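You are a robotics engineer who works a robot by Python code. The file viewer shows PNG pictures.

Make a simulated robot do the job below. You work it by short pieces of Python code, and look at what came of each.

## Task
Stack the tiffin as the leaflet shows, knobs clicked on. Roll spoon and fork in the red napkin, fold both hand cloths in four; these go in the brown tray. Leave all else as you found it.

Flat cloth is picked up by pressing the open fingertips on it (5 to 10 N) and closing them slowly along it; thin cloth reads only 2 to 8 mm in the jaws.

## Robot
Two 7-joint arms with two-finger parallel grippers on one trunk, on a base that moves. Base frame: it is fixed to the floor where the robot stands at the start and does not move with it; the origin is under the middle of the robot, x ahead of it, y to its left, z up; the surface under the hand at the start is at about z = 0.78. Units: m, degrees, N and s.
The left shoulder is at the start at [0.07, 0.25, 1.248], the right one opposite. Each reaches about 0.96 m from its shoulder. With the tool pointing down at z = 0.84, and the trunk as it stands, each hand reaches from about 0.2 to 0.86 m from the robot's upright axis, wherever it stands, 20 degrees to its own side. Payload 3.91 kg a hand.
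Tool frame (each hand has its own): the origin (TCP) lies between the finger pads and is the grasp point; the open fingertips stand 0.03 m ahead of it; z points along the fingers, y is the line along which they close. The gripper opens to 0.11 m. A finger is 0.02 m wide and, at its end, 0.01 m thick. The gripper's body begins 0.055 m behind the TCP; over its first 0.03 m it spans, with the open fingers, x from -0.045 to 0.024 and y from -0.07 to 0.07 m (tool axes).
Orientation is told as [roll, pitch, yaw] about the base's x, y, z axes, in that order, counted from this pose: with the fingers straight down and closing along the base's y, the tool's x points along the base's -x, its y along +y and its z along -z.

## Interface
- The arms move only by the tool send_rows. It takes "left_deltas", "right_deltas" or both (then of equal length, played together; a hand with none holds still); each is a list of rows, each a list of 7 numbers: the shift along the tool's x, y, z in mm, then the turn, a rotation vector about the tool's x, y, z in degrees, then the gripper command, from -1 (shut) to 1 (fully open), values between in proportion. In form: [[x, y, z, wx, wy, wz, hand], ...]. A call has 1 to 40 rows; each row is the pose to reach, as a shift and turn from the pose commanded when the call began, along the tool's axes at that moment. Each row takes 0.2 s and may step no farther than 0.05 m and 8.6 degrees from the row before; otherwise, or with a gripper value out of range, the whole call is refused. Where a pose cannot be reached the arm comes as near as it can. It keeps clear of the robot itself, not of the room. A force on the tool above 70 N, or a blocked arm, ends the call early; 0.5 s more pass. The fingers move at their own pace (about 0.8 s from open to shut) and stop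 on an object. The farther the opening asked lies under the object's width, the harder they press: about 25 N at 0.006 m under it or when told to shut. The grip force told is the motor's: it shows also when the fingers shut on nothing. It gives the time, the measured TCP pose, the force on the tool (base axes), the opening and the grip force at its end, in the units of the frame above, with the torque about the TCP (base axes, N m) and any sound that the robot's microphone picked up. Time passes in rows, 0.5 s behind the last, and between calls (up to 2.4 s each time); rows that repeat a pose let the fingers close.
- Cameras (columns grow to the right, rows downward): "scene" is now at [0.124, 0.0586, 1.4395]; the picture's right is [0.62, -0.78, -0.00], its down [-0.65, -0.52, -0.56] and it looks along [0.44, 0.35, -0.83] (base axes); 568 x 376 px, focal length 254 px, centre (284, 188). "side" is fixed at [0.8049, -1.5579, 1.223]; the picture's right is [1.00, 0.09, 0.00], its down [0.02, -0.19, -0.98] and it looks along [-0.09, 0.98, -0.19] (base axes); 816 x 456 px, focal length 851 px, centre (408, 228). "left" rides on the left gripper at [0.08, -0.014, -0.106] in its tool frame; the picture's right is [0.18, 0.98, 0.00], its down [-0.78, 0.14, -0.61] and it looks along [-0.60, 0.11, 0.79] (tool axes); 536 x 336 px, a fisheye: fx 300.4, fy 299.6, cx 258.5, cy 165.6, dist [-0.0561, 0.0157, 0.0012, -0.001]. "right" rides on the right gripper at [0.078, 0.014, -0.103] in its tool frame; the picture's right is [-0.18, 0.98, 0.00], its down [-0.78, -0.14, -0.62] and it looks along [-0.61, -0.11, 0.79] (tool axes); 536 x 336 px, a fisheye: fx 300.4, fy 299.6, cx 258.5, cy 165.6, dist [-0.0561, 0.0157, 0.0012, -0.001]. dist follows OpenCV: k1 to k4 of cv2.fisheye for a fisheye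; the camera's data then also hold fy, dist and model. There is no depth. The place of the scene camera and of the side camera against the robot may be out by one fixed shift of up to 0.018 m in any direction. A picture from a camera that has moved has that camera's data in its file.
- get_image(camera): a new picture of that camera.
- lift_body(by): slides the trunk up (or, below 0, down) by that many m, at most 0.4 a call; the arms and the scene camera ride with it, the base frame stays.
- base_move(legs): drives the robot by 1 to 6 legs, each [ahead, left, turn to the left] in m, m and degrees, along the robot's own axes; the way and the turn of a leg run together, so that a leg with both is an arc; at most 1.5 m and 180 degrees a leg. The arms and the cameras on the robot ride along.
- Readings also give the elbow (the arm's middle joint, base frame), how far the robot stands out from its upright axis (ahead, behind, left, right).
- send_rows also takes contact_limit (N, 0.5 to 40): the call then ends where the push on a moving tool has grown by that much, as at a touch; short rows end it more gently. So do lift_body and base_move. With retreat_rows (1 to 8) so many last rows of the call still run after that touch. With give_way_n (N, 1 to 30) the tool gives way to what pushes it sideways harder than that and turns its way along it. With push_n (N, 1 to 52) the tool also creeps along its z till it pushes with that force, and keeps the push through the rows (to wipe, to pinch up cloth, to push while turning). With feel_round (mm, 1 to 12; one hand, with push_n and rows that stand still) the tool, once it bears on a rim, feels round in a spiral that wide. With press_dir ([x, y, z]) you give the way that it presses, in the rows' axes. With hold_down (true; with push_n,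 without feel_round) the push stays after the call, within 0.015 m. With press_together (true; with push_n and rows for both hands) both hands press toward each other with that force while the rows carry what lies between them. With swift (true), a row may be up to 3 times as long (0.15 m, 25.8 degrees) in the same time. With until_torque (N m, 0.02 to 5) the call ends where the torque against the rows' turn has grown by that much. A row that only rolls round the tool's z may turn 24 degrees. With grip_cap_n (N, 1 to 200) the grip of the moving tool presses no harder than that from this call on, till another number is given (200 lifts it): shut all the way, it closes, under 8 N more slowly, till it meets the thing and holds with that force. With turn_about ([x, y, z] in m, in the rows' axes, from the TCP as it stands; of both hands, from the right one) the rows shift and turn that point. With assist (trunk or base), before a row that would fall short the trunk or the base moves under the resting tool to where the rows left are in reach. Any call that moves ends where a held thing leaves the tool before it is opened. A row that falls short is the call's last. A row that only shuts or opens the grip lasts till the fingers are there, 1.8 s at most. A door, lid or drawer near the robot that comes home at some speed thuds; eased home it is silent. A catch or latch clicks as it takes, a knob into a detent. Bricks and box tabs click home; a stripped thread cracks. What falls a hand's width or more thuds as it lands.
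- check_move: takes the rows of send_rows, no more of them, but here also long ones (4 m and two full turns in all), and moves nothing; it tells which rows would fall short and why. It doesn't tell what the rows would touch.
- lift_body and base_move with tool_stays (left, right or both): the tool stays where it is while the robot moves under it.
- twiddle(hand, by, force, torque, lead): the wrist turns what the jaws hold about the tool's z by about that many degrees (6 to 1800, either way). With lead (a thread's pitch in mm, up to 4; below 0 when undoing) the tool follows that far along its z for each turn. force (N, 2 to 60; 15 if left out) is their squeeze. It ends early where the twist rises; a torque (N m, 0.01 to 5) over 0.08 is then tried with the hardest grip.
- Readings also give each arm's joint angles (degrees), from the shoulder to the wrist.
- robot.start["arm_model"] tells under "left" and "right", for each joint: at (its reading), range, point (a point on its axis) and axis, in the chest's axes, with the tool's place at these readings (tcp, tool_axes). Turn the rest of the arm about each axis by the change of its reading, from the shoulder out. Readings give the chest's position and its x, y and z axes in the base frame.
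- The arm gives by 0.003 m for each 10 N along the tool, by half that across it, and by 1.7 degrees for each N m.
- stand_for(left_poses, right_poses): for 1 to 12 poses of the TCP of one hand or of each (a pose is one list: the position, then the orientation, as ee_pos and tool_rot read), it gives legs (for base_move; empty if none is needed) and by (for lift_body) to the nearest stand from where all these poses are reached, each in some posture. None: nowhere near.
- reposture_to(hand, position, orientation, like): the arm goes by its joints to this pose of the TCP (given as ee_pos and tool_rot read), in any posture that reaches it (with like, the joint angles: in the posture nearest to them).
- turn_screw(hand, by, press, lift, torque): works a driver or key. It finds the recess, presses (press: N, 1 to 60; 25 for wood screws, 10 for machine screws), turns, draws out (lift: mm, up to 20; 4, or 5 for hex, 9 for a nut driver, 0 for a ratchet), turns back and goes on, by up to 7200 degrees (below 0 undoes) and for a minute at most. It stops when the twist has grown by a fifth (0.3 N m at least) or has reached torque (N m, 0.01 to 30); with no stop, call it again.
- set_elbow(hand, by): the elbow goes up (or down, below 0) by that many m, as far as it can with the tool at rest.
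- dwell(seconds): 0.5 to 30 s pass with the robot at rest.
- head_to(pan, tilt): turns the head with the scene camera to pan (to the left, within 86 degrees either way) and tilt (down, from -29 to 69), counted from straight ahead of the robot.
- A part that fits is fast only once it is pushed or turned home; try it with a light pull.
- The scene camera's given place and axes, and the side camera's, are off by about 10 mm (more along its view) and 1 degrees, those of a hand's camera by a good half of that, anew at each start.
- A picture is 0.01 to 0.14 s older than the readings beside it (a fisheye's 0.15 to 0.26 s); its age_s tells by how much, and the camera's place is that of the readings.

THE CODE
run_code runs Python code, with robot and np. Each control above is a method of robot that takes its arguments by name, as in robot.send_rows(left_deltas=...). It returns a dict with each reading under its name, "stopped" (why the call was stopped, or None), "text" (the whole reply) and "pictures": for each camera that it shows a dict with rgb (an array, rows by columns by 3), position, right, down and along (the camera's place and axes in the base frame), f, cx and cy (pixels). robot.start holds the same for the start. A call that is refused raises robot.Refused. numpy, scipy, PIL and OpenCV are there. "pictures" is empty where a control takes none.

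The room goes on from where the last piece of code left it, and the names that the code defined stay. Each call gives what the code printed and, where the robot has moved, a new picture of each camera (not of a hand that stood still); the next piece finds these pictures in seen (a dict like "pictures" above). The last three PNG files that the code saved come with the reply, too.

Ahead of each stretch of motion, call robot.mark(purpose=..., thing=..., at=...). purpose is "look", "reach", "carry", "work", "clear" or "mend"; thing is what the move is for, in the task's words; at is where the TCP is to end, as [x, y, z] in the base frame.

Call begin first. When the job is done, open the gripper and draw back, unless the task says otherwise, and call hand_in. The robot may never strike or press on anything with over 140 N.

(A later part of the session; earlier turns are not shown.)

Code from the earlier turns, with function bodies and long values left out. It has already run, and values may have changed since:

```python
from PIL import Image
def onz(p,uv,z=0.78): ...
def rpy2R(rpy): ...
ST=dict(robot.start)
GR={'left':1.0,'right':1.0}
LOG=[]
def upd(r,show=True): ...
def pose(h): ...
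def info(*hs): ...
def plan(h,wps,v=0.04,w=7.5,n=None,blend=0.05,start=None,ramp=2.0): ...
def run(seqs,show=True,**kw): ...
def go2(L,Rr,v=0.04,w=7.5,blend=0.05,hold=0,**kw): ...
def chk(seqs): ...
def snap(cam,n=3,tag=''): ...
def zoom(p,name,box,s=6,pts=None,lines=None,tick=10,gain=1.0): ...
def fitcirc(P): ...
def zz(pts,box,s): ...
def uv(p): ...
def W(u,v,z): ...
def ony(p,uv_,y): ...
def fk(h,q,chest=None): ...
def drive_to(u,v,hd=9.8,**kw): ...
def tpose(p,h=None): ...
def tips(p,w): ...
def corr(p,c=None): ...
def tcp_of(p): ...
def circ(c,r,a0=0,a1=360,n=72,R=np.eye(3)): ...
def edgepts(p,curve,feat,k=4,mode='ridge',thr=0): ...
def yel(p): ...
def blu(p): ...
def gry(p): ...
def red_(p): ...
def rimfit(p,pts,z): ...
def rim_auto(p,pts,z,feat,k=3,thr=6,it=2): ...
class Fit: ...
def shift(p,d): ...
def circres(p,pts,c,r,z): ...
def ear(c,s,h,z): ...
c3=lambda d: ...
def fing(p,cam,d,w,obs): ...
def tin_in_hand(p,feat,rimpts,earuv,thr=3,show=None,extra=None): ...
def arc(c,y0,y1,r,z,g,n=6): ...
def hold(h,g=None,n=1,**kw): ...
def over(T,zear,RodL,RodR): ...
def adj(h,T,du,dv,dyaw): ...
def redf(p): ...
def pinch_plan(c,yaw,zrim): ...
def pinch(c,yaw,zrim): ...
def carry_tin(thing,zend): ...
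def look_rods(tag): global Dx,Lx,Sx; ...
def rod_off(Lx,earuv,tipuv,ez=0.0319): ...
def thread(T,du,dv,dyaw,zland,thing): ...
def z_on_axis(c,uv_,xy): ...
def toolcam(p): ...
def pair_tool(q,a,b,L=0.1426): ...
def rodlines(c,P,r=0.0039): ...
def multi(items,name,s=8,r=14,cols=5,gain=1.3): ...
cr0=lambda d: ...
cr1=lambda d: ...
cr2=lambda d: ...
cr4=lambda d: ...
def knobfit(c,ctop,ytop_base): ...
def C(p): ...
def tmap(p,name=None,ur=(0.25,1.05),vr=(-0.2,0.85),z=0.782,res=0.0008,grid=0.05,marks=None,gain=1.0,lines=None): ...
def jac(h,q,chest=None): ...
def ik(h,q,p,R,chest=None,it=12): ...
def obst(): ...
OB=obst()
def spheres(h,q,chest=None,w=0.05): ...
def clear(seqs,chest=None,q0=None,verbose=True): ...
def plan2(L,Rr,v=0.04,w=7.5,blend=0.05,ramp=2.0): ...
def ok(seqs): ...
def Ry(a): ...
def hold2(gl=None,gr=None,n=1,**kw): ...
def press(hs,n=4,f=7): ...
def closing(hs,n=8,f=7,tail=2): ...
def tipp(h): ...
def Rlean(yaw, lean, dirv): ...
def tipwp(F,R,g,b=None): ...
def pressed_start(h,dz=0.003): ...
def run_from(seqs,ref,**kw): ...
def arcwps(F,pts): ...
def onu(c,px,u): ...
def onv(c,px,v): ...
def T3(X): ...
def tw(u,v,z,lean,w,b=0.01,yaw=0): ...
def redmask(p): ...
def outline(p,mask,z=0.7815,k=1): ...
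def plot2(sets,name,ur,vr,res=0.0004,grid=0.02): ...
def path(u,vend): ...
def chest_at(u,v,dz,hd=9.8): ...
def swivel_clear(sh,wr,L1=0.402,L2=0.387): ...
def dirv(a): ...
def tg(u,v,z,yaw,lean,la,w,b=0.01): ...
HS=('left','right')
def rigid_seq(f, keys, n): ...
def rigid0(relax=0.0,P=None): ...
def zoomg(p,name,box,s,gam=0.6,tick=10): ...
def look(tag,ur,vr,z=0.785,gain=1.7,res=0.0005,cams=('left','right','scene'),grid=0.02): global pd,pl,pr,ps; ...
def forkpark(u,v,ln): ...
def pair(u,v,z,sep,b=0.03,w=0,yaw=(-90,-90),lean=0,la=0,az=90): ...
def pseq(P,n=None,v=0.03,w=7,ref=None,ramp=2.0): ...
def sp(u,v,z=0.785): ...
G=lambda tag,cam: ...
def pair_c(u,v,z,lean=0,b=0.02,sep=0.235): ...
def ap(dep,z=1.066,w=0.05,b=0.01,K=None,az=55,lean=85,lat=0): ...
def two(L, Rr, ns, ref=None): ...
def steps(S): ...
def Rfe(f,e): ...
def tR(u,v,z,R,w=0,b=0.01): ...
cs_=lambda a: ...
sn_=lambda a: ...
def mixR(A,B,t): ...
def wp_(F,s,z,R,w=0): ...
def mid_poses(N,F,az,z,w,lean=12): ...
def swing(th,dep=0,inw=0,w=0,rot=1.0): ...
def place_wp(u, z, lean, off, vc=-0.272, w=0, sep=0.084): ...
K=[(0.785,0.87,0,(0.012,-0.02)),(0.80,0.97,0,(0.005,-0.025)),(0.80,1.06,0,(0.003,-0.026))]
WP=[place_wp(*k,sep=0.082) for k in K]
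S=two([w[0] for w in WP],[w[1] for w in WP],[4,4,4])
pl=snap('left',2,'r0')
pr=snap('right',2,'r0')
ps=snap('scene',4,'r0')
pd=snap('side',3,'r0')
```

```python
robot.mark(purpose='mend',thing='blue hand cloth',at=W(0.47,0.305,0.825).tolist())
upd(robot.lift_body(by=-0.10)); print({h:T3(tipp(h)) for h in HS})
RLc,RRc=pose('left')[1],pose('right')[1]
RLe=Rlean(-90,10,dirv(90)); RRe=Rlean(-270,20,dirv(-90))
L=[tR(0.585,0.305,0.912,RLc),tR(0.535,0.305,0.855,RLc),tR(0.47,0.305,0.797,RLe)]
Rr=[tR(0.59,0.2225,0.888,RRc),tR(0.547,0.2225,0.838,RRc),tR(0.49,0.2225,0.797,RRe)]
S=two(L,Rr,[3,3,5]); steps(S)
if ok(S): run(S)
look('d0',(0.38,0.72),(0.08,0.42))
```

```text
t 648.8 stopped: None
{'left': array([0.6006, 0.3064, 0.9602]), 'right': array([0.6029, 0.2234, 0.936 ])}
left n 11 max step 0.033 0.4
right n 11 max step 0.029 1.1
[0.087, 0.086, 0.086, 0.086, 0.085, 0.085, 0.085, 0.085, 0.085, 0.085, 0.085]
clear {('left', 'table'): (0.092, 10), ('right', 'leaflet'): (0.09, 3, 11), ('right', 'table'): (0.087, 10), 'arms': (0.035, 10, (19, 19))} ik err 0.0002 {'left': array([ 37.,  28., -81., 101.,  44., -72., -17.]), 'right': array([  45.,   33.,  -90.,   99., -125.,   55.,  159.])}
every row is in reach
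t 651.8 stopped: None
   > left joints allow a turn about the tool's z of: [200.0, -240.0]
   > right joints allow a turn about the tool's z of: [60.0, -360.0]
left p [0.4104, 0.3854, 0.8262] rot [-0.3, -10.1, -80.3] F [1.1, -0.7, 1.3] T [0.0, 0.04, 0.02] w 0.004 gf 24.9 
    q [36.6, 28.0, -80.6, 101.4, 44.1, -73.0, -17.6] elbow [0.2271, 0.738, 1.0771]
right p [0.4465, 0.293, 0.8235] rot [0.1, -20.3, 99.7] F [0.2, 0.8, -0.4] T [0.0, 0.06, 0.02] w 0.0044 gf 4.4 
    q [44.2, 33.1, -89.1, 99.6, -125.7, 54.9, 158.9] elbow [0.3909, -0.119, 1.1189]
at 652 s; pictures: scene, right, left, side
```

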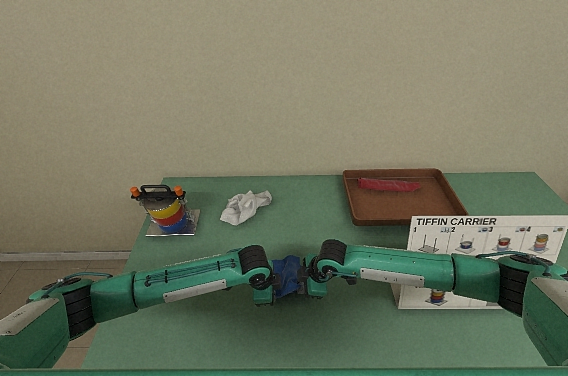

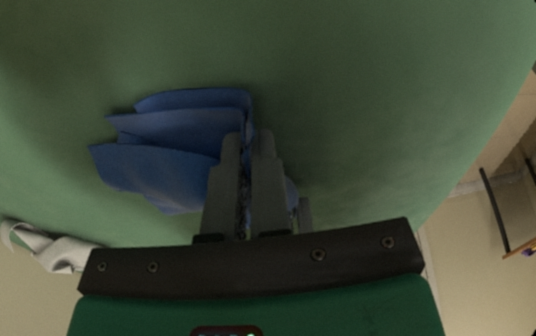

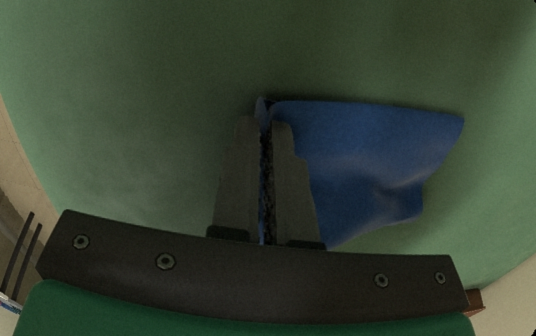

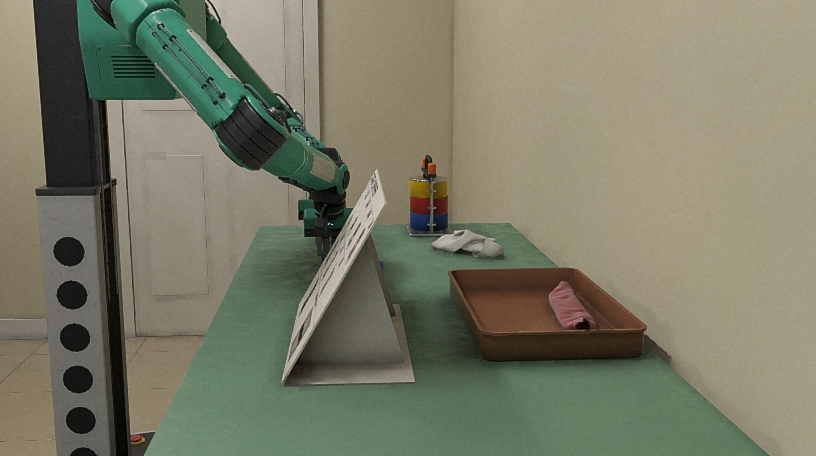

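```python
zoomg(pr,'a.png',(60,60,330,240),4.5,0.55,10)
zoomg(pl,'b.png',(230,70,500,260),4.5,0.55,10)
look('d0',(0.42,0.68),(0.14,0.38),z=0.79)
```

```text
at 652 s; pictures: a.png, b.png, c.png
```

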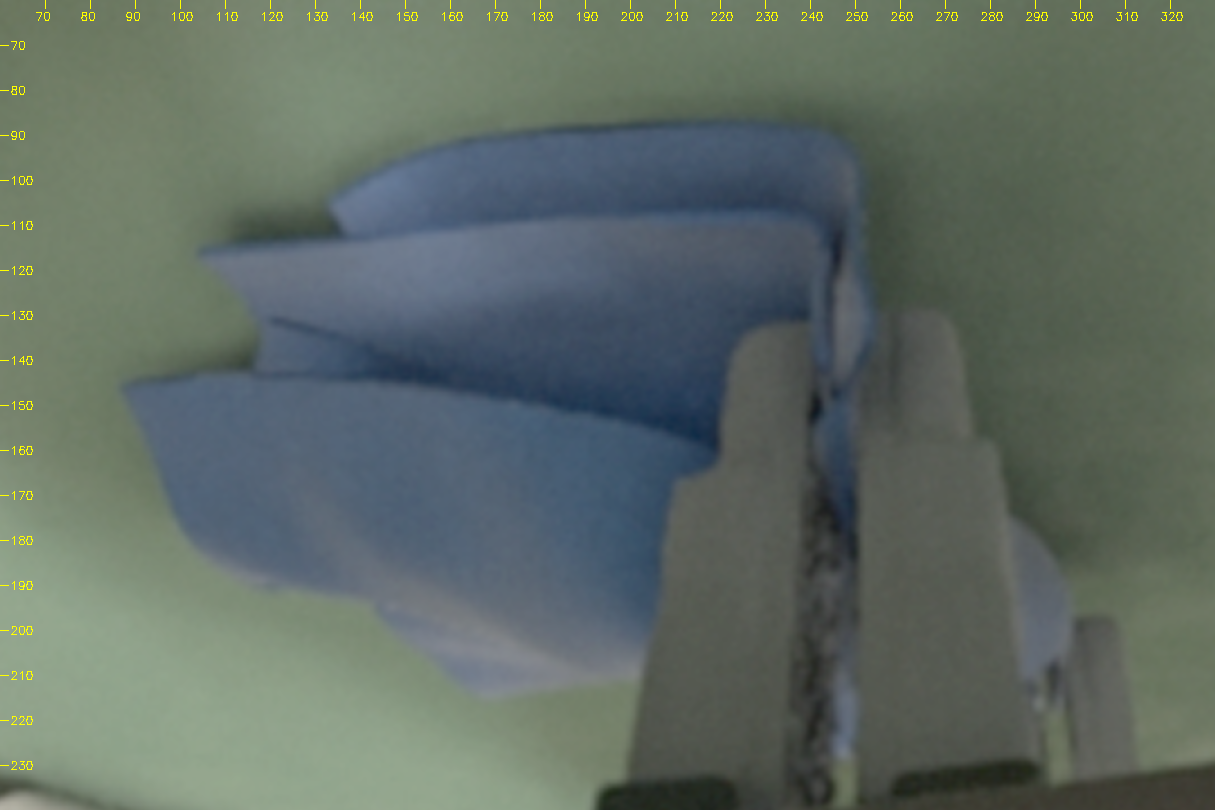

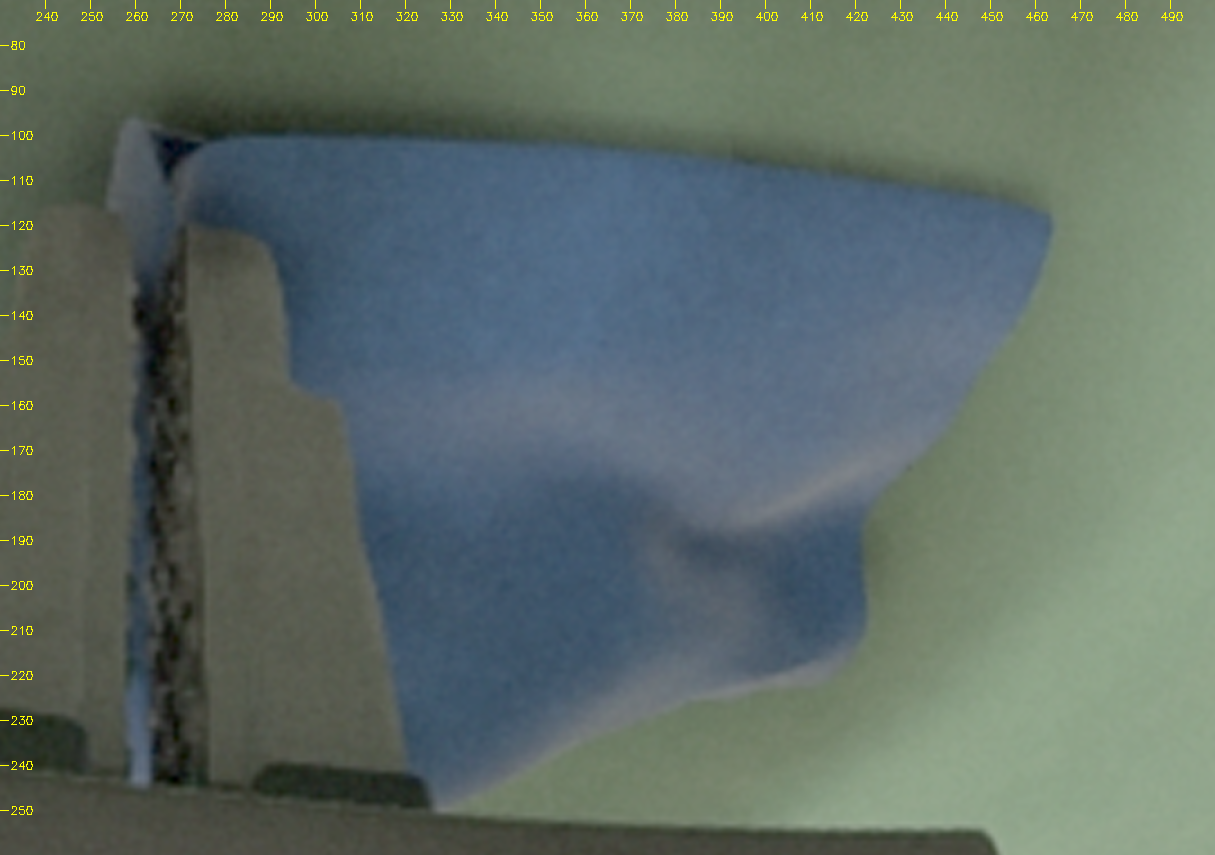

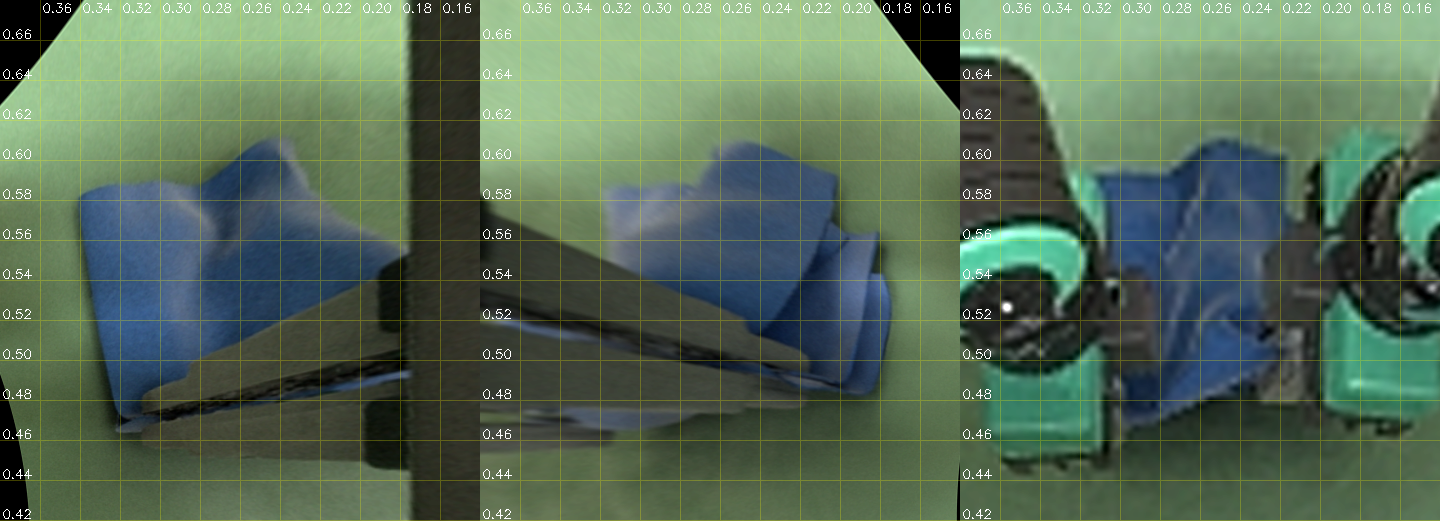

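```python
print(T3(onz(C(pr),(87.5,145.5),0.784)),T3(onz(C(pr),(87.5,145.5),0.79)))
L=[tR(0.47,0.305,0.799,RLe,0.03),tg(0.475,0.32,0.85,-100,10,90,0.035),tg(0.53,0.32,0.88,-165,8,90,0.035),tg(0.59,0.225,0.835,-240,4,90,0.035)]
Rr=[tR(0.49,0.2225,0.799,RRe,0.03),tg(0.48,0.195,0.86,-262,20,-90,0.04),tg(0.41,0.13,0.97,-190,35,-90,0.05),tg(0.41,0.13,1.06,-110,65,-90,0.06)]
S=two(L,Rr,[3,4,10,13]); steps(S); print(ok(S))
```

```text
[0.5987 0.2084 0.784 ] [0.5917 0.2018 0.79  ]
left n 30 max step 0.019 8.2
right n 30 max step 0.023 9.7
[0.084, 0.084, 0.084, 0.085, 0.093, 0.106, 0.12, 0.13, 0.141, 0.153, 0.167, 0.182, 0.197, 0.212, 0.225, 0.236, 0.243, 0.248, 0.252, 0.257, 0.26, 0.264, 0.268, 0.273, 0.277, 0.283, 0.289, 0.296, 0.301, 0.303]
clear {('left', 'table'): (0.091, 0), ('right', 'table'): (0.085, 0), 'arms': (0.035, 2, (19, 19))} ik err 0.0002 {'left': array([  64.,   11., -102.,   79.,   68.,  -66., -165.]), 'right': array([ 50.,  74., -87., 130., -50.,  28., -64.])}
every row is in reach
True
at 652 s; pictures: scene, side
```

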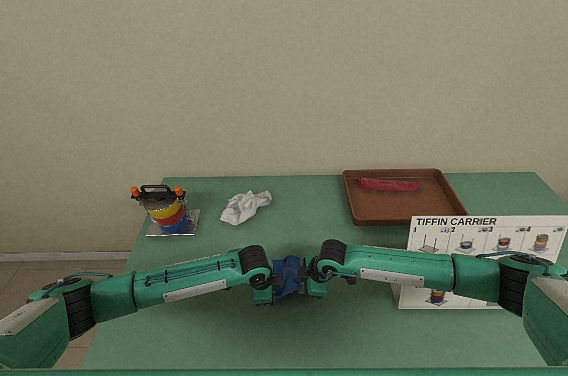

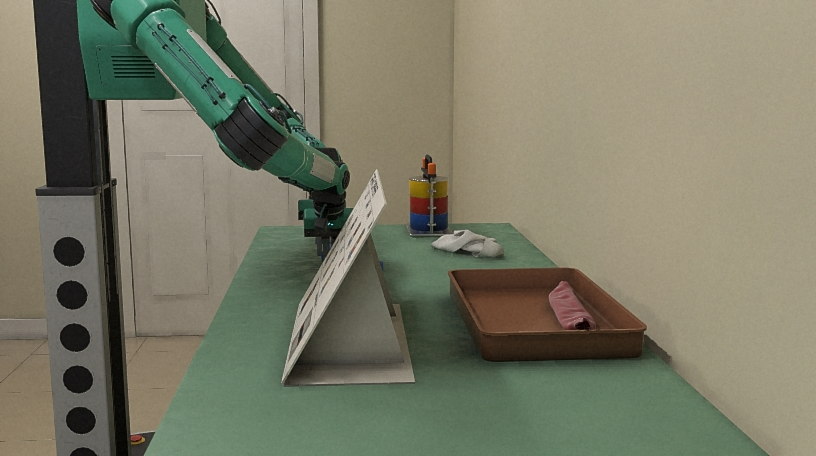

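```python
for t in ['c0','c1','c2','c4','c5','c6','c7','c8','c9','c10','c11','c12','c13','c14','c15','c16']:
    s=G(t,'scene')['st']
    print(t, s['time_s'])
    for h in HS:
        p=np.array(s[h+'_ee_pos']); R=rpy2R(s[h+'_tool_rot'])
        print('   ',h,T3(p+0.03*R[:,2]),'z',np.round(T3(R[:,2]),2),'-x',np.round(T3(-R[:,0]),2),'w',s[h+'_grip_width'],np.round(s[h+'_joint angles']))
```

```text
c0 515.5
    left [0.5719 0.4425 1.0999] z [ 0.  0. -1.] -x [ 0.01 -1.   -0.  ] w 0.04 [  85.   42. -106.  112.   78.  -73.  -18.]
    right [0.5241 0.1137 1.1007] z [-0. -0. -1.] -x [ 0.01 -1.    0.  ] w 0.0402 [  69.   42.  -89.  119. -110.   86.  -13.]
c1 519.1
    left [0.5352 0.5755 0.8985] z [-0. -0. -1.] -x [ 0. -1.  0.] w 0.0592 [  76.   57. -113.  110.   70.  -61.  -31.]
    right [0.524  0.1155 1.0012] z [-0. -0. -1.] -x [ 0.01 -1.    0.  ] w 0.0402 [  69.   42.  -89.  119. -110.   86.  -13.]
c2 522.3
    left [0.5116 0.5588 0.8256] z [ 0. -0. -1.] -x [ 1. -0.  0.] w 0.044 [  62.   54. -106.  106.   60.  -59.   62.]
    right [0.5238 0.1154 1.0012] z [-0. -0. -1.] -x [ 0.01 -1.    0.  ] w 0.0402 [  69.   42.  -89.  119. -110.   86.  -13.]
c4 531.5
    left [0.4693 0.4105 1.2399] z [ 0.   -0.42 -0.91] -x [ 0.5  -0.79  0.36] w 0.0018 [ 93.  59. -79. 133. 107. -75.  14.]
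    right [0.5239 0.1155 1.0012] z [-0. -0. -1.] -x [ 0.01 -1.    0.  ] w 0.0402 [  69.   42.  -89.  119. -110.   86.  -13.]
c5 531.5
    left [0.4693 0.4105 1.2399] z [ 0.   -0.42 -0.91] -x [ 0.5  -0.79  0.36] w 0.0018 [ 93.  59. -79. 133. 107. -75.  14.]
    right [0.5239 0.1155 1.0012] z [-0. -0. -1.] -x [ 0.01 -1.    0.  ] w 0.0402 [  69.   42.  -89.  119. -110.   86.  -13.]
c6 541.4
    left [0.4701 0.4292 1.2602] z [-0.15 -0.15 -0.98] -x [-0.69 -0.69  0.21] w 0.0018 [ 94.  50. -75. 126. 113. -96. -56.]
    right [0.4597 0.1994 1.0694] z [ 0.    0.98 -0.18] -x [-0.   -0.18 -0.98] w 0.0582 [ 27.  58. -61. 121. -46.  32. -88.]
c7 541.4
    left [0.4701 0.4292 1.2602] z [-0.15 -0.15 -0.98] -x [-0.69 -0.69  0.21] w 0.0018 [ 94.  50. -75. 126. 113. -96. -56.]
    right [0.4597 0.1994 1.0694] z [ 0.    0.98 -0.18] -x [-0.   -0.18 -0.98] w 0.0582 [ 27.  58. -61. 121. -46.  32. -88.]
c8 546.3
    left [0.4701 0.4303 1.2597] z [-0.15 -0.15 -0.98] -x [-0.69 -0.69  0.21] w 0.0018 [ 94.  50. -75. 125. 113. -96. -56.]
    right [0.3837 0.3484 1.0656] z [ 0.57  0.82 -0.09] -x [-0.05 -0.07 -1.  ] w 0.0492 [  29.   35.  -95.  133.  -51.  -44. -103.]
c9 549.8
    left [0.4702 0.4304 1.2597] z [-0.15 -0.15 -0.98] -x [-0.69 -0.69  0.21] w 0.0018 [ 94.  50. -75. 125. 113. -96. -56.]
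    right [0.4182 0.3859 1.0615] z [ 0.57  0.82 -0.09] -x [-0.04 -0.07 -1.  ] w 0.002 [  32.   29.  -93.  127.  -46.  -43. -104.]
c10 555.5
    left [0.4999 0.394  1.0798] z [-0.   -0.14 -0.99] -x [ 0.   -0.99  0.14] w 0.0018 [ 80.  45. -91. 126.  81. -80.  -9.]
    right [0.5014 0.1901 1.0794] z [-0.    0.31 -0.95] -x [ 0.   -0.95 -0.31] w 0.002 [  76.   43.  -88.  126. -100.   72.   -8.]
c11 557.3
    left [0.4997 0.4119 1.0805] z [ 0.   -0.14 -0.99] -x [-0.   -0.99  0.14] w 0.0018 [ 80.  48. -90. 127.  81. -80. -11.]
    right [0.4994 0.1729 1.0802] z [-0.    0.31 -0.95] -x [-0.   -0.95 -0.31] w 0.002 [  76.   46.  -88.  127. -100.   72.   -9.]
c12 561.0
    left [0.6047 0.4084 1.0847] z [ 0.95  0.   -0.31] -x [-0.19 -0.78 -0.59] w 0.0018 [  81.   37. -123.  131.  -12.  -95.  -13.]
    right [0.6001 0.1735 1.0799] z [-0.    0.31 -0.95] -x [-0.   -0.95 -0.31] w 0.002 [ 77.  41. -86. 109. -94.  72. -23.]
c13 568.0
    left [0.4727 0.4074 0.9093] z [ 0.95 -0.   -0.31] -x [-0.2  -0.78 -0.59] w 0.0018 [  43.   37. -118.  119.  -44.  -98.  -15.]
    right [0.4655 0.1729 0.895 ] z [ 0.    0.31 -0.95] -x [ 0.01 -0.95 -0.31] w 0.002 [  58.   43.  -97.  118. -122.   58.  -11.]
c14 572.0
    left [0.558  0.4207 0.8009] z [ 0.2   0.05 -0.98] -x [-0.51 -0.85 -0.15] w 0.0018 [  55.   35. -100.  100.   41.  -68.  -42.]
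    right [0.6006 0.1854 0.8002] z [-0.42  0.18 -0.89] -x [ 0.12 -0.96 -0.25] w 0.002 [ 59.  19. -95.  62. -84.  74. -60.]
c15 575.7
    left [0.6991 0.3985 1.0776] z [ 0.95 -0.01 -0.31] -x [-0.2  -0.78 -0.59] w 0.0018 [ 66.  39. -99. 118. -12. -79. -29.]
    right [0.6896 0.1658 1.0644] z [ 0.    0.31 -0.95] -x [-0.   -0.95 -0.31] w 0.002 [ 78.  35. -87.  91. -90.  72. -35.]
c16 580.9
    left [0.4262 0.3995 0.8936] z [ 0.95  0.   -0.31] -x [-0.19 -0.78 -0.59] w 0.0018 [  34.   36. -116.  118.  -50. -100.  -18.]
    right [0.4153 0.1647 0.8961] z [-0.    0.31 -0.95] -x [-0.   -0.95 -0.31] w 0.002 [  57.   46. -102.  125. -129.   59.   -4.]
at 652 s; pictures: none, as the robot has not moved
```

```python
L=[tR(0.47,0.305,0.799,RLe,0.03),tg(0.475,0.32,0.85,-100,10,90,0.035),tg(0.53,0.32,0.88,-165,8,90,0.035),tg(0.592,0.228,0.83,-240,2,90,0.035)]
Rr=[tR(0.49,0.2225,0.799,RRe,0.03),tg(0.48,0.195,0.86,-260,20,-90,0.04),tg(0.42,0.12,0.95,-185,28,-90,0.05),tg(0.42,0.11,1.02,-100,40,-90,0.06)]
S=two(L,Rr,[3,4,11,13]); steps(S)
robot.mark(purpose='reach',thing='blue hand cloth corner',at=L[-1][0].tolist())
if ok(S): run(S)
look('d1',(0.5,0.66),(0.14,0.30),z=0.785,res=0.0003,cams=('left','scene'))
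```

```text
left n 31 max step 0.019 7.3
right n 31 max step 0.022 8.7
[0.084, 0.084, 0.084, 0.085, 0.092, 0.106, 0.119, 0.13, 0.14, 0.151, 0.163, 0.176, 0.189, 0.202, 0.214, 0.225, 0.233, 0.24, 0.244, 0.248, 0.251, 0.254, 0.256, 0.259, 0.261, 0.264, 0.268, 0.272, 0.277, 0.281, 0.282]
clear {('left', 'table'): (0.091, 0), ('right', 'table'): (0.085, 0), 'arms': (0.035, 2, (19, 19))} ik err 0.0002 {'left': array([  64.,   10., -102.,   77.,   68.,  -67., -165.]), 'right': array([  73.,   69., -105.,  133.,  -94.,   36.,  -26.])}
every row is in reach
Traceback (most recent call last):
  File "code229", line 5, in <module>
    if ok(S): run(S)
              ~~~^^^
  File "code4", line 69, in run
    r=upd(robot.send_rows(**args,**kw),show)
          ~~~~~~~~~~~~~~~^^^^^^^^^^^^^
Refused: row 14 steps farther than a row can; nothing moved
at 652 s; pictures: scene, side
```

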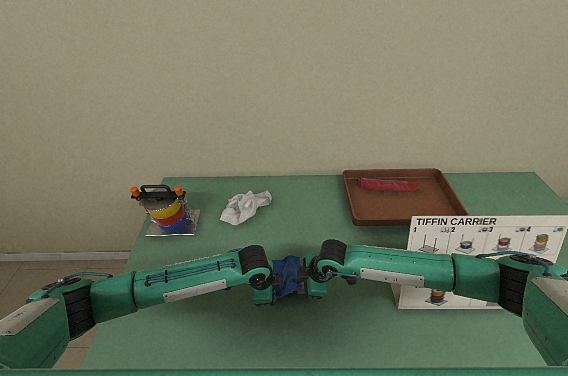

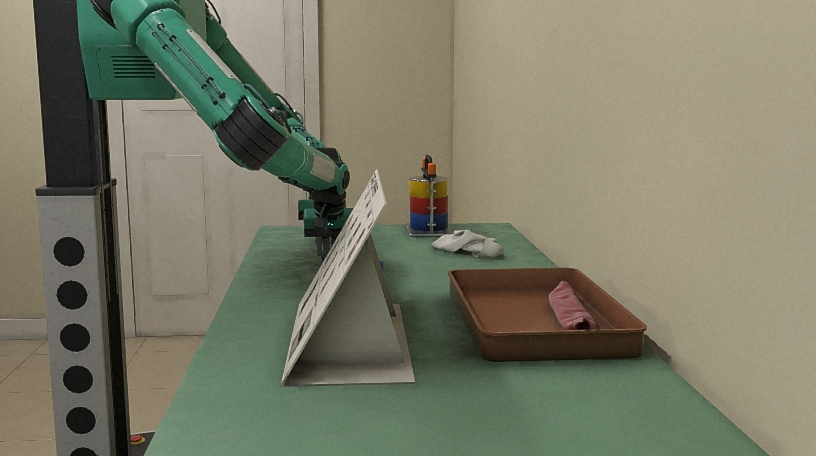

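```python
S=two(L,Rr,[3,4,12,13]); steps(S)
run(S)
look('d1',(0.5,0.66),(0.14,0.30),z=0.785,res=0.0003,cams=('left','scene'))
```

```text
left n 32 max step 0.019 6.7
right n 32 max step 0.022 7.9
[0.084, 0.084, 0.084, 0.085, 0.092, 0.106, 0.119, 0.129, 0.139, 0.149, 0.16, 0.171, 0.183, 0.195, 0.206, 0.217, 0.226, 0.234, 0.24, 0.244, 0.248, 0.251, 0.253, 0.256, 0.258, 0.261, 0.264, 0.267, 0.271, 0.276, 0.281, 0.282]
t 659.3 stopped: None
   > left joints allow a turn about the tool's z of: [10.0, -360.0]
   > right joints allow a turn about the tool's z of: [190.0, -140.0]
left p [0.5445, 0.3276, 0.8598] rot [0.7, 1.9, 130.0] F [0.6, 0.2, 0.9] T [-0.02, 0.07, 0.0] w 0.034 gf 0.1 
    q [64.1, 9.8, -102.7, 77.9, 67.1, -67.1, -164.1] elbow [0.3819, 0.641, 1.19]
right p [0.3983, 0.1621, 1.0438] rot [-8.3, 39.3, -93.0] F [0.4, 0.0, 0.2] T [0.0, 0.04, 0.01] w 0.0582 gf 0.1 
    q [73.1, 69.1, -106.0, 133.2, -94.3, 36.1, -25.5] elbow [0.329, -0.2958, 1.315]
at 659 s; pictures: scene, right, left, side, c.png
```

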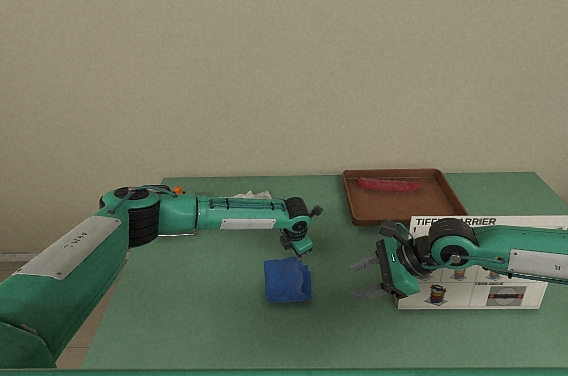

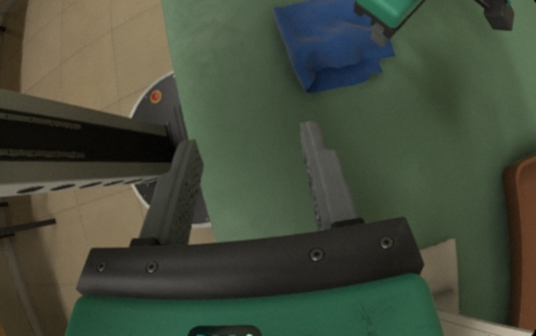

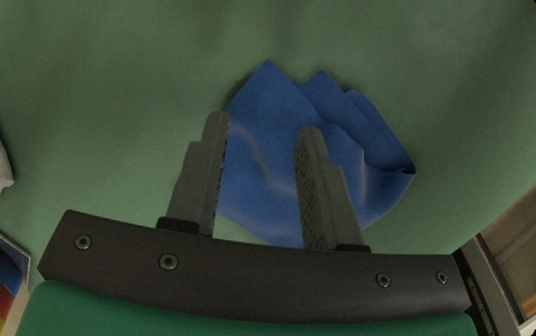

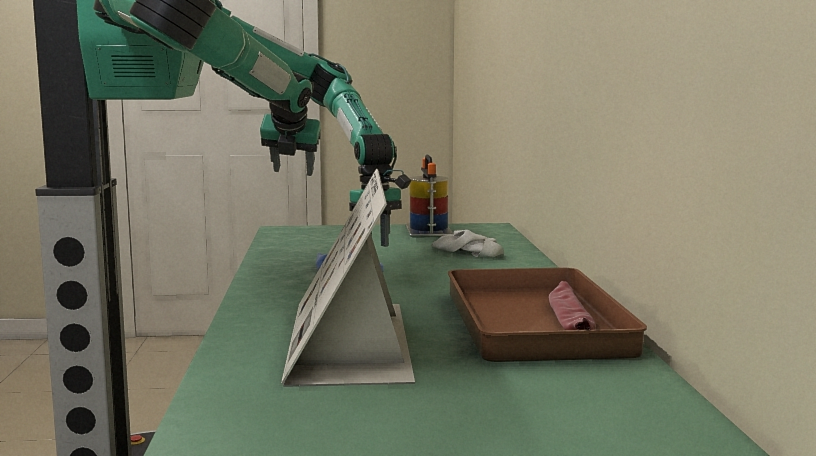

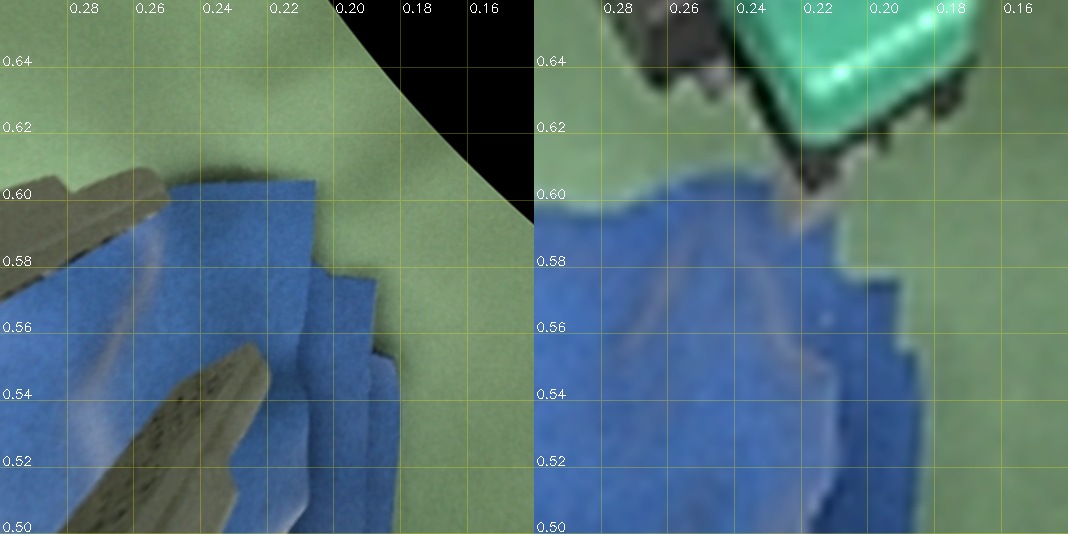

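```python
K=onz(C(pl),(268,60),0.784); print(T3(K))
P=T3(K+dirv(135)*0.014)
robot.mark(purpose='reach',thing='blue hand cloth corner',at=W(P[0],P[1],0.813).tolist())
S={'left':plan('left',[tg(P[0],P[1],0.80,-226,0,90,0.031),tg(P[0],P[1],0.783,-225,0,90,0.031)],v=0.02)}; steps(S); run(S)
press(['left'],3,5)
pl=snap('left',2,'d2'); zoomg(pl,'a.png',(170,40,370,200),4.5,0.55,10)
```

```text
[0.6044 0.2057 0.784 ]
left n 5 max step 0.017 6.3
t 660.8 stopped: None
   > left joints allow a turn about the tool's z of: [20.0, -350.0]
left p [0.5493, 0.3138, 0.8129] rot [-0.2, -0.2, 144.8] F [0.4, -0.4, 0.7] T [0.04, 0.04, 0.0] w 0.031 gf 0.0 
    q [59.4, 4.7, -102.2, 67.8, 64.9, -66.7, -152.6] elbow [0.374, 0.6032, 1.1601]
t 661.7 stopped: None
   > left joints allow a turn about the tool's z of: [20.0, -350.0]
left p [0.5496, 0.3134, 0.8109] rot [-0.2, -0.2, 144.8] F [0.4, -0.1, 3.0] T [-0.01, 0.07, 0.0] w 0.031 gf 0.2 
    q [59.2, 4.5, -102.2, 67.4, 64.8, -66.5, -152.9] elbow [0.3738, 0.6019, 1.1589]
at 662 s; pictures: scene, left, side, a.png
```

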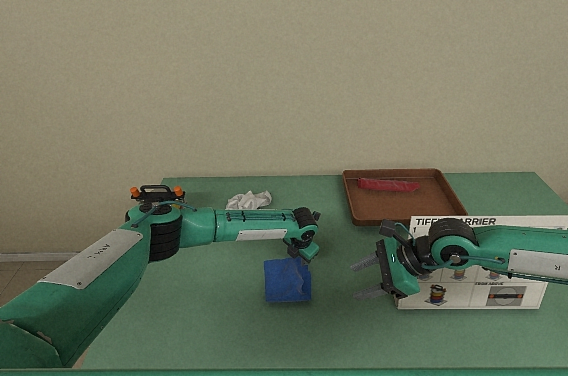

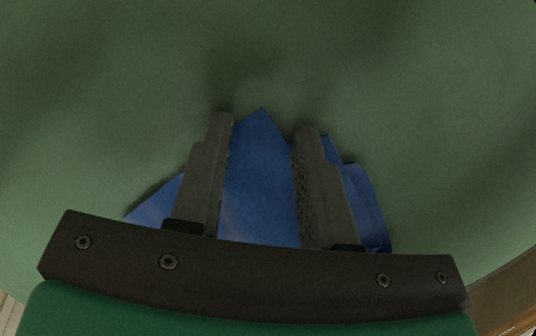

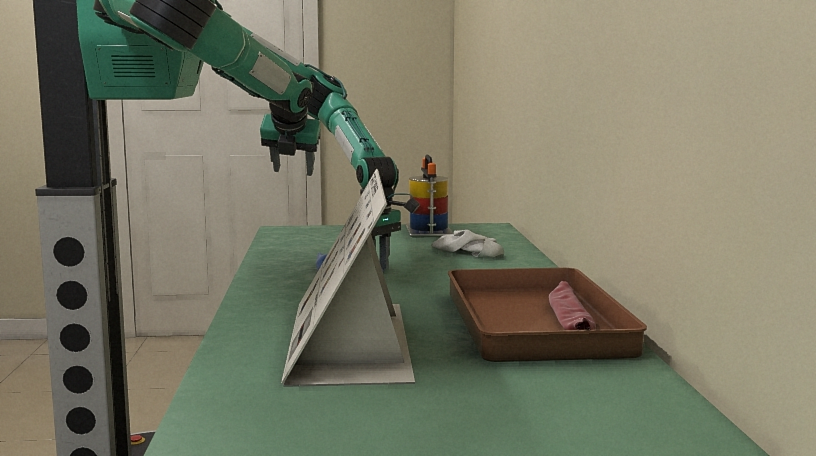

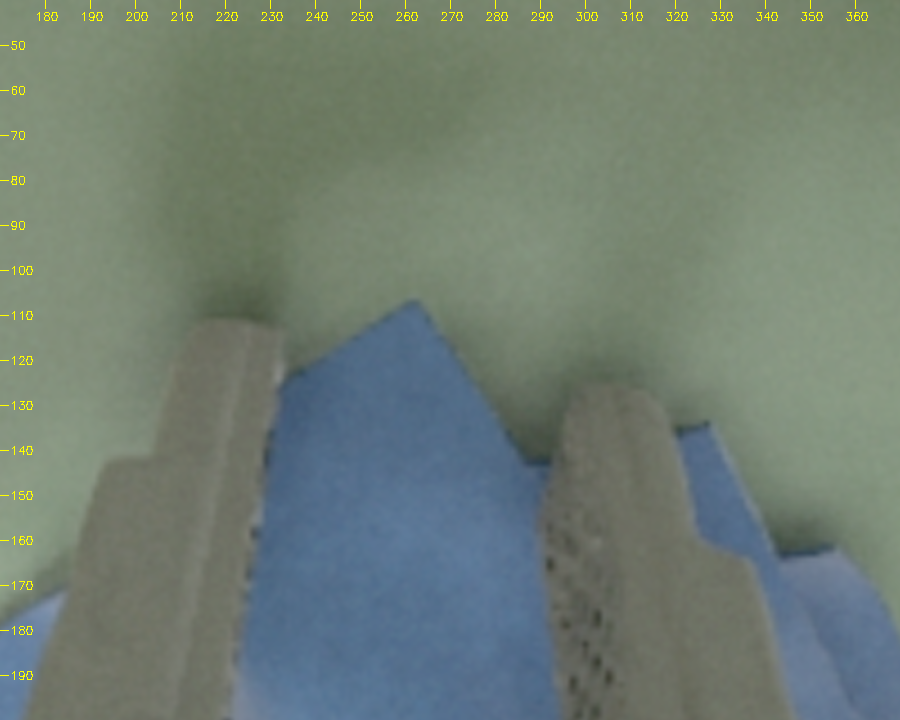

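```python
robot.mark(purpose='work',thing='blue hand cloth corner',at=pose('left')[0].tolist())
closing(['left'],6,5)
pl=snap('left',2,'d3'); zoomg(pl,'a.png',(170,40,370,200),4.5,0.55,10)
```

```text
t 669.6 stopped: None
   > left joints allow a turn about the tool's z of: [20.0, -350.0]
left p [0.5493, 0.3132, 0.8104] rot [0.0, -0.4, 144.7] F [0.6, -0.5, 6.5] T [0.04, 0.13, 0.01] w 0.0022 gf 25.6 
    q [59.0, 4.5, -102.0, 67.2, 65.0, -66.7, -153.3] elbow [0.3731, 0.602, 1.1579]
at 670 s; pictures: scene, left, side, a.png
```

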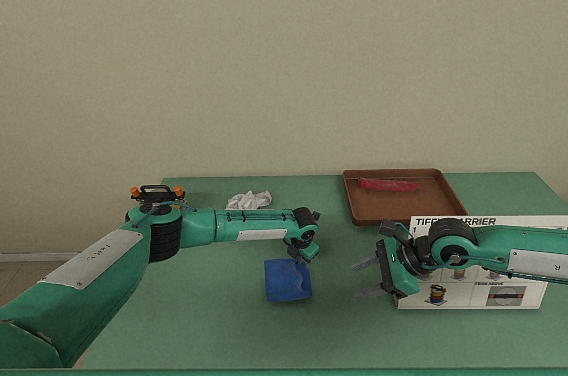

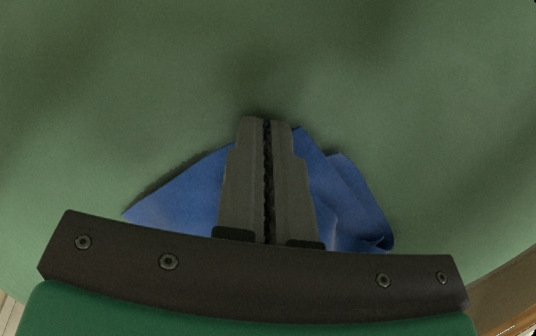

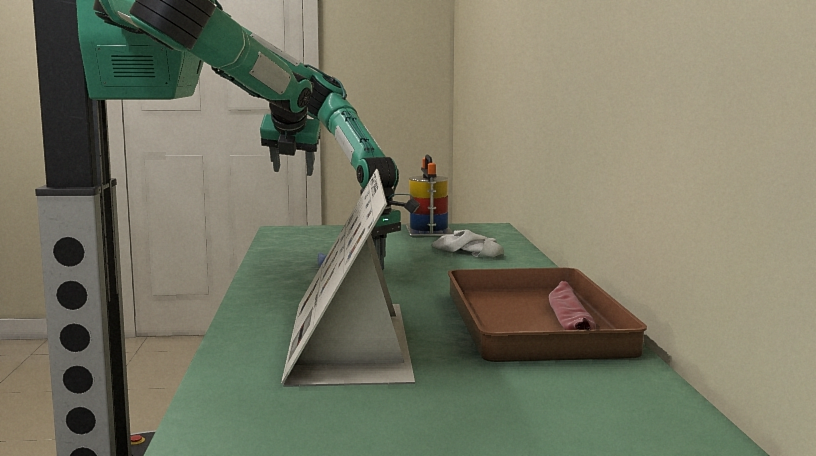

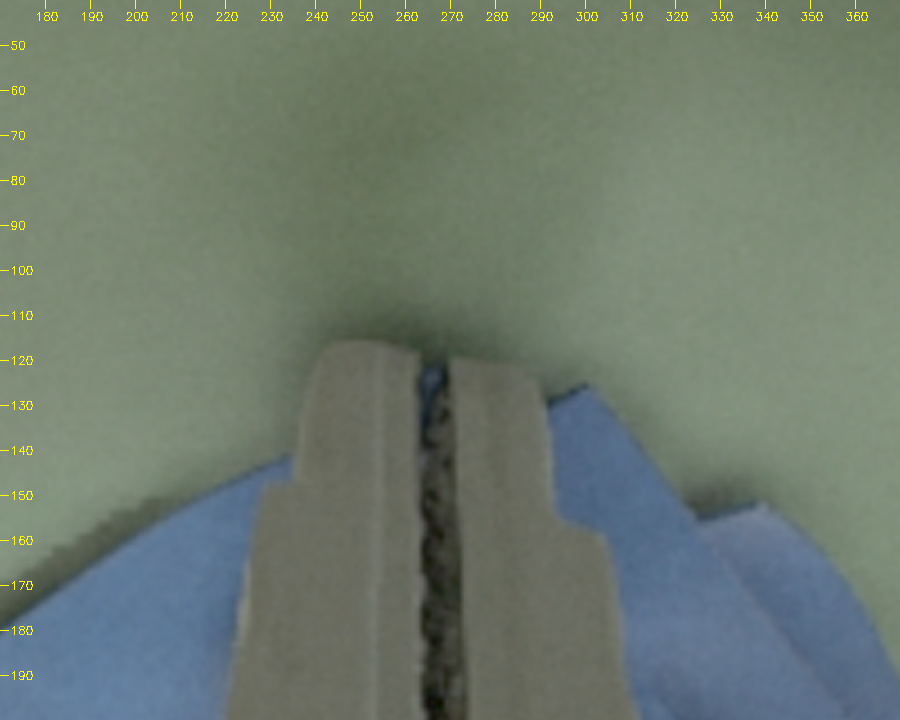

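```python
ref={'left':pressed_start('left',0.001),'right':(*pose('right'),GR['right'])}
L=[tg(0.59,0.225,0.86,-222,0,45,0),tg(0.53,0.33,1.08,-180,6,45,0),tg(0.47,0.42,1.26,-135,12,45,0)]
Rr=[tg(0.42,0.11,1.022,-100,42,-90,0.06),tg(0.43,0.12,1.05,-96,58,-90,0.06),tg(0.45,0.19,1.07,-90,80,-90,0.06)]
S=two(L,Rr,[5,9,9]); steps(S)
robot.mark(purpose='carry',thing='blue hand cloth',at=L[-1][0].tolist())
if ok(S): run(S)
pl=snap('left',2,'d4'); pr=snap('right',2,'d4'); ps=snap('scene',4,'d4'); pd=snap('side',3,'d4')
zoomg(ps,'a.png',(130,150,330,376),4.5,0.6,10); zoomg(pr,'b.png',(0,0,536,336),2.4,0.55,20); zoomg(pd,'c.png',(270,0,430,260),4,0.7,10)
```

```text
left n 23 max step 0.034 6.5
right n 23 max step 0.012 3.1
[0.312, 0.304, 0.293, 0.281, 0.268, 0.256, 0.244, 0.233, 0.225, 0.22, 0.22, 0.223, 0.229, 0.236, 0.244, 0.251, 0.259, 0.267, 0.274, 0.282, 0.29, 0.297, 0.299]
clear {('left', 'table'): (0.08, 0)} ik err 0.0001 {'left': array([ 88.,  48., -69., 125., 111., -99., -54.]), 'right': array([  43.,   62.,  -80.,  121.,  -28.,   29., -104.])}
every row is in reach
t 675.3 stopped: None
   > left joints allow a turn about the tool's z of: [120.0, -230.0]
   > right joints allow a turn about the tool's z of: [340.0, -100.0]
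left p [0.3937, 0.501, 1.2866] rot [0.1, -11.9, -125.1] F [0.7, -0.2, 0.7] T [0.04, 0.06, -0.05] w 0.002 gf 25.4 
    q [88.7, 47.6, -69.7, 125.7, 110.4, -98.9, -52.9] elbow [0.272, 0.8601, 1.368]
right p [0.416, 0.2345, 1.0752] rot [-0.5, 79.6, -80.7] F [0.4, 0.0, 0.1] T [0.01, 0.02, 0.01] w 0.0582 gf 0.0 
    q [43.3, 62.7, -80.3, 121.1, -27.7, 28.5, -104.3] elbow [0.314, -0.2779, 1.2239]
at 678 s; pictures: scene, right, left, side, a.png, b.png, c.png
```

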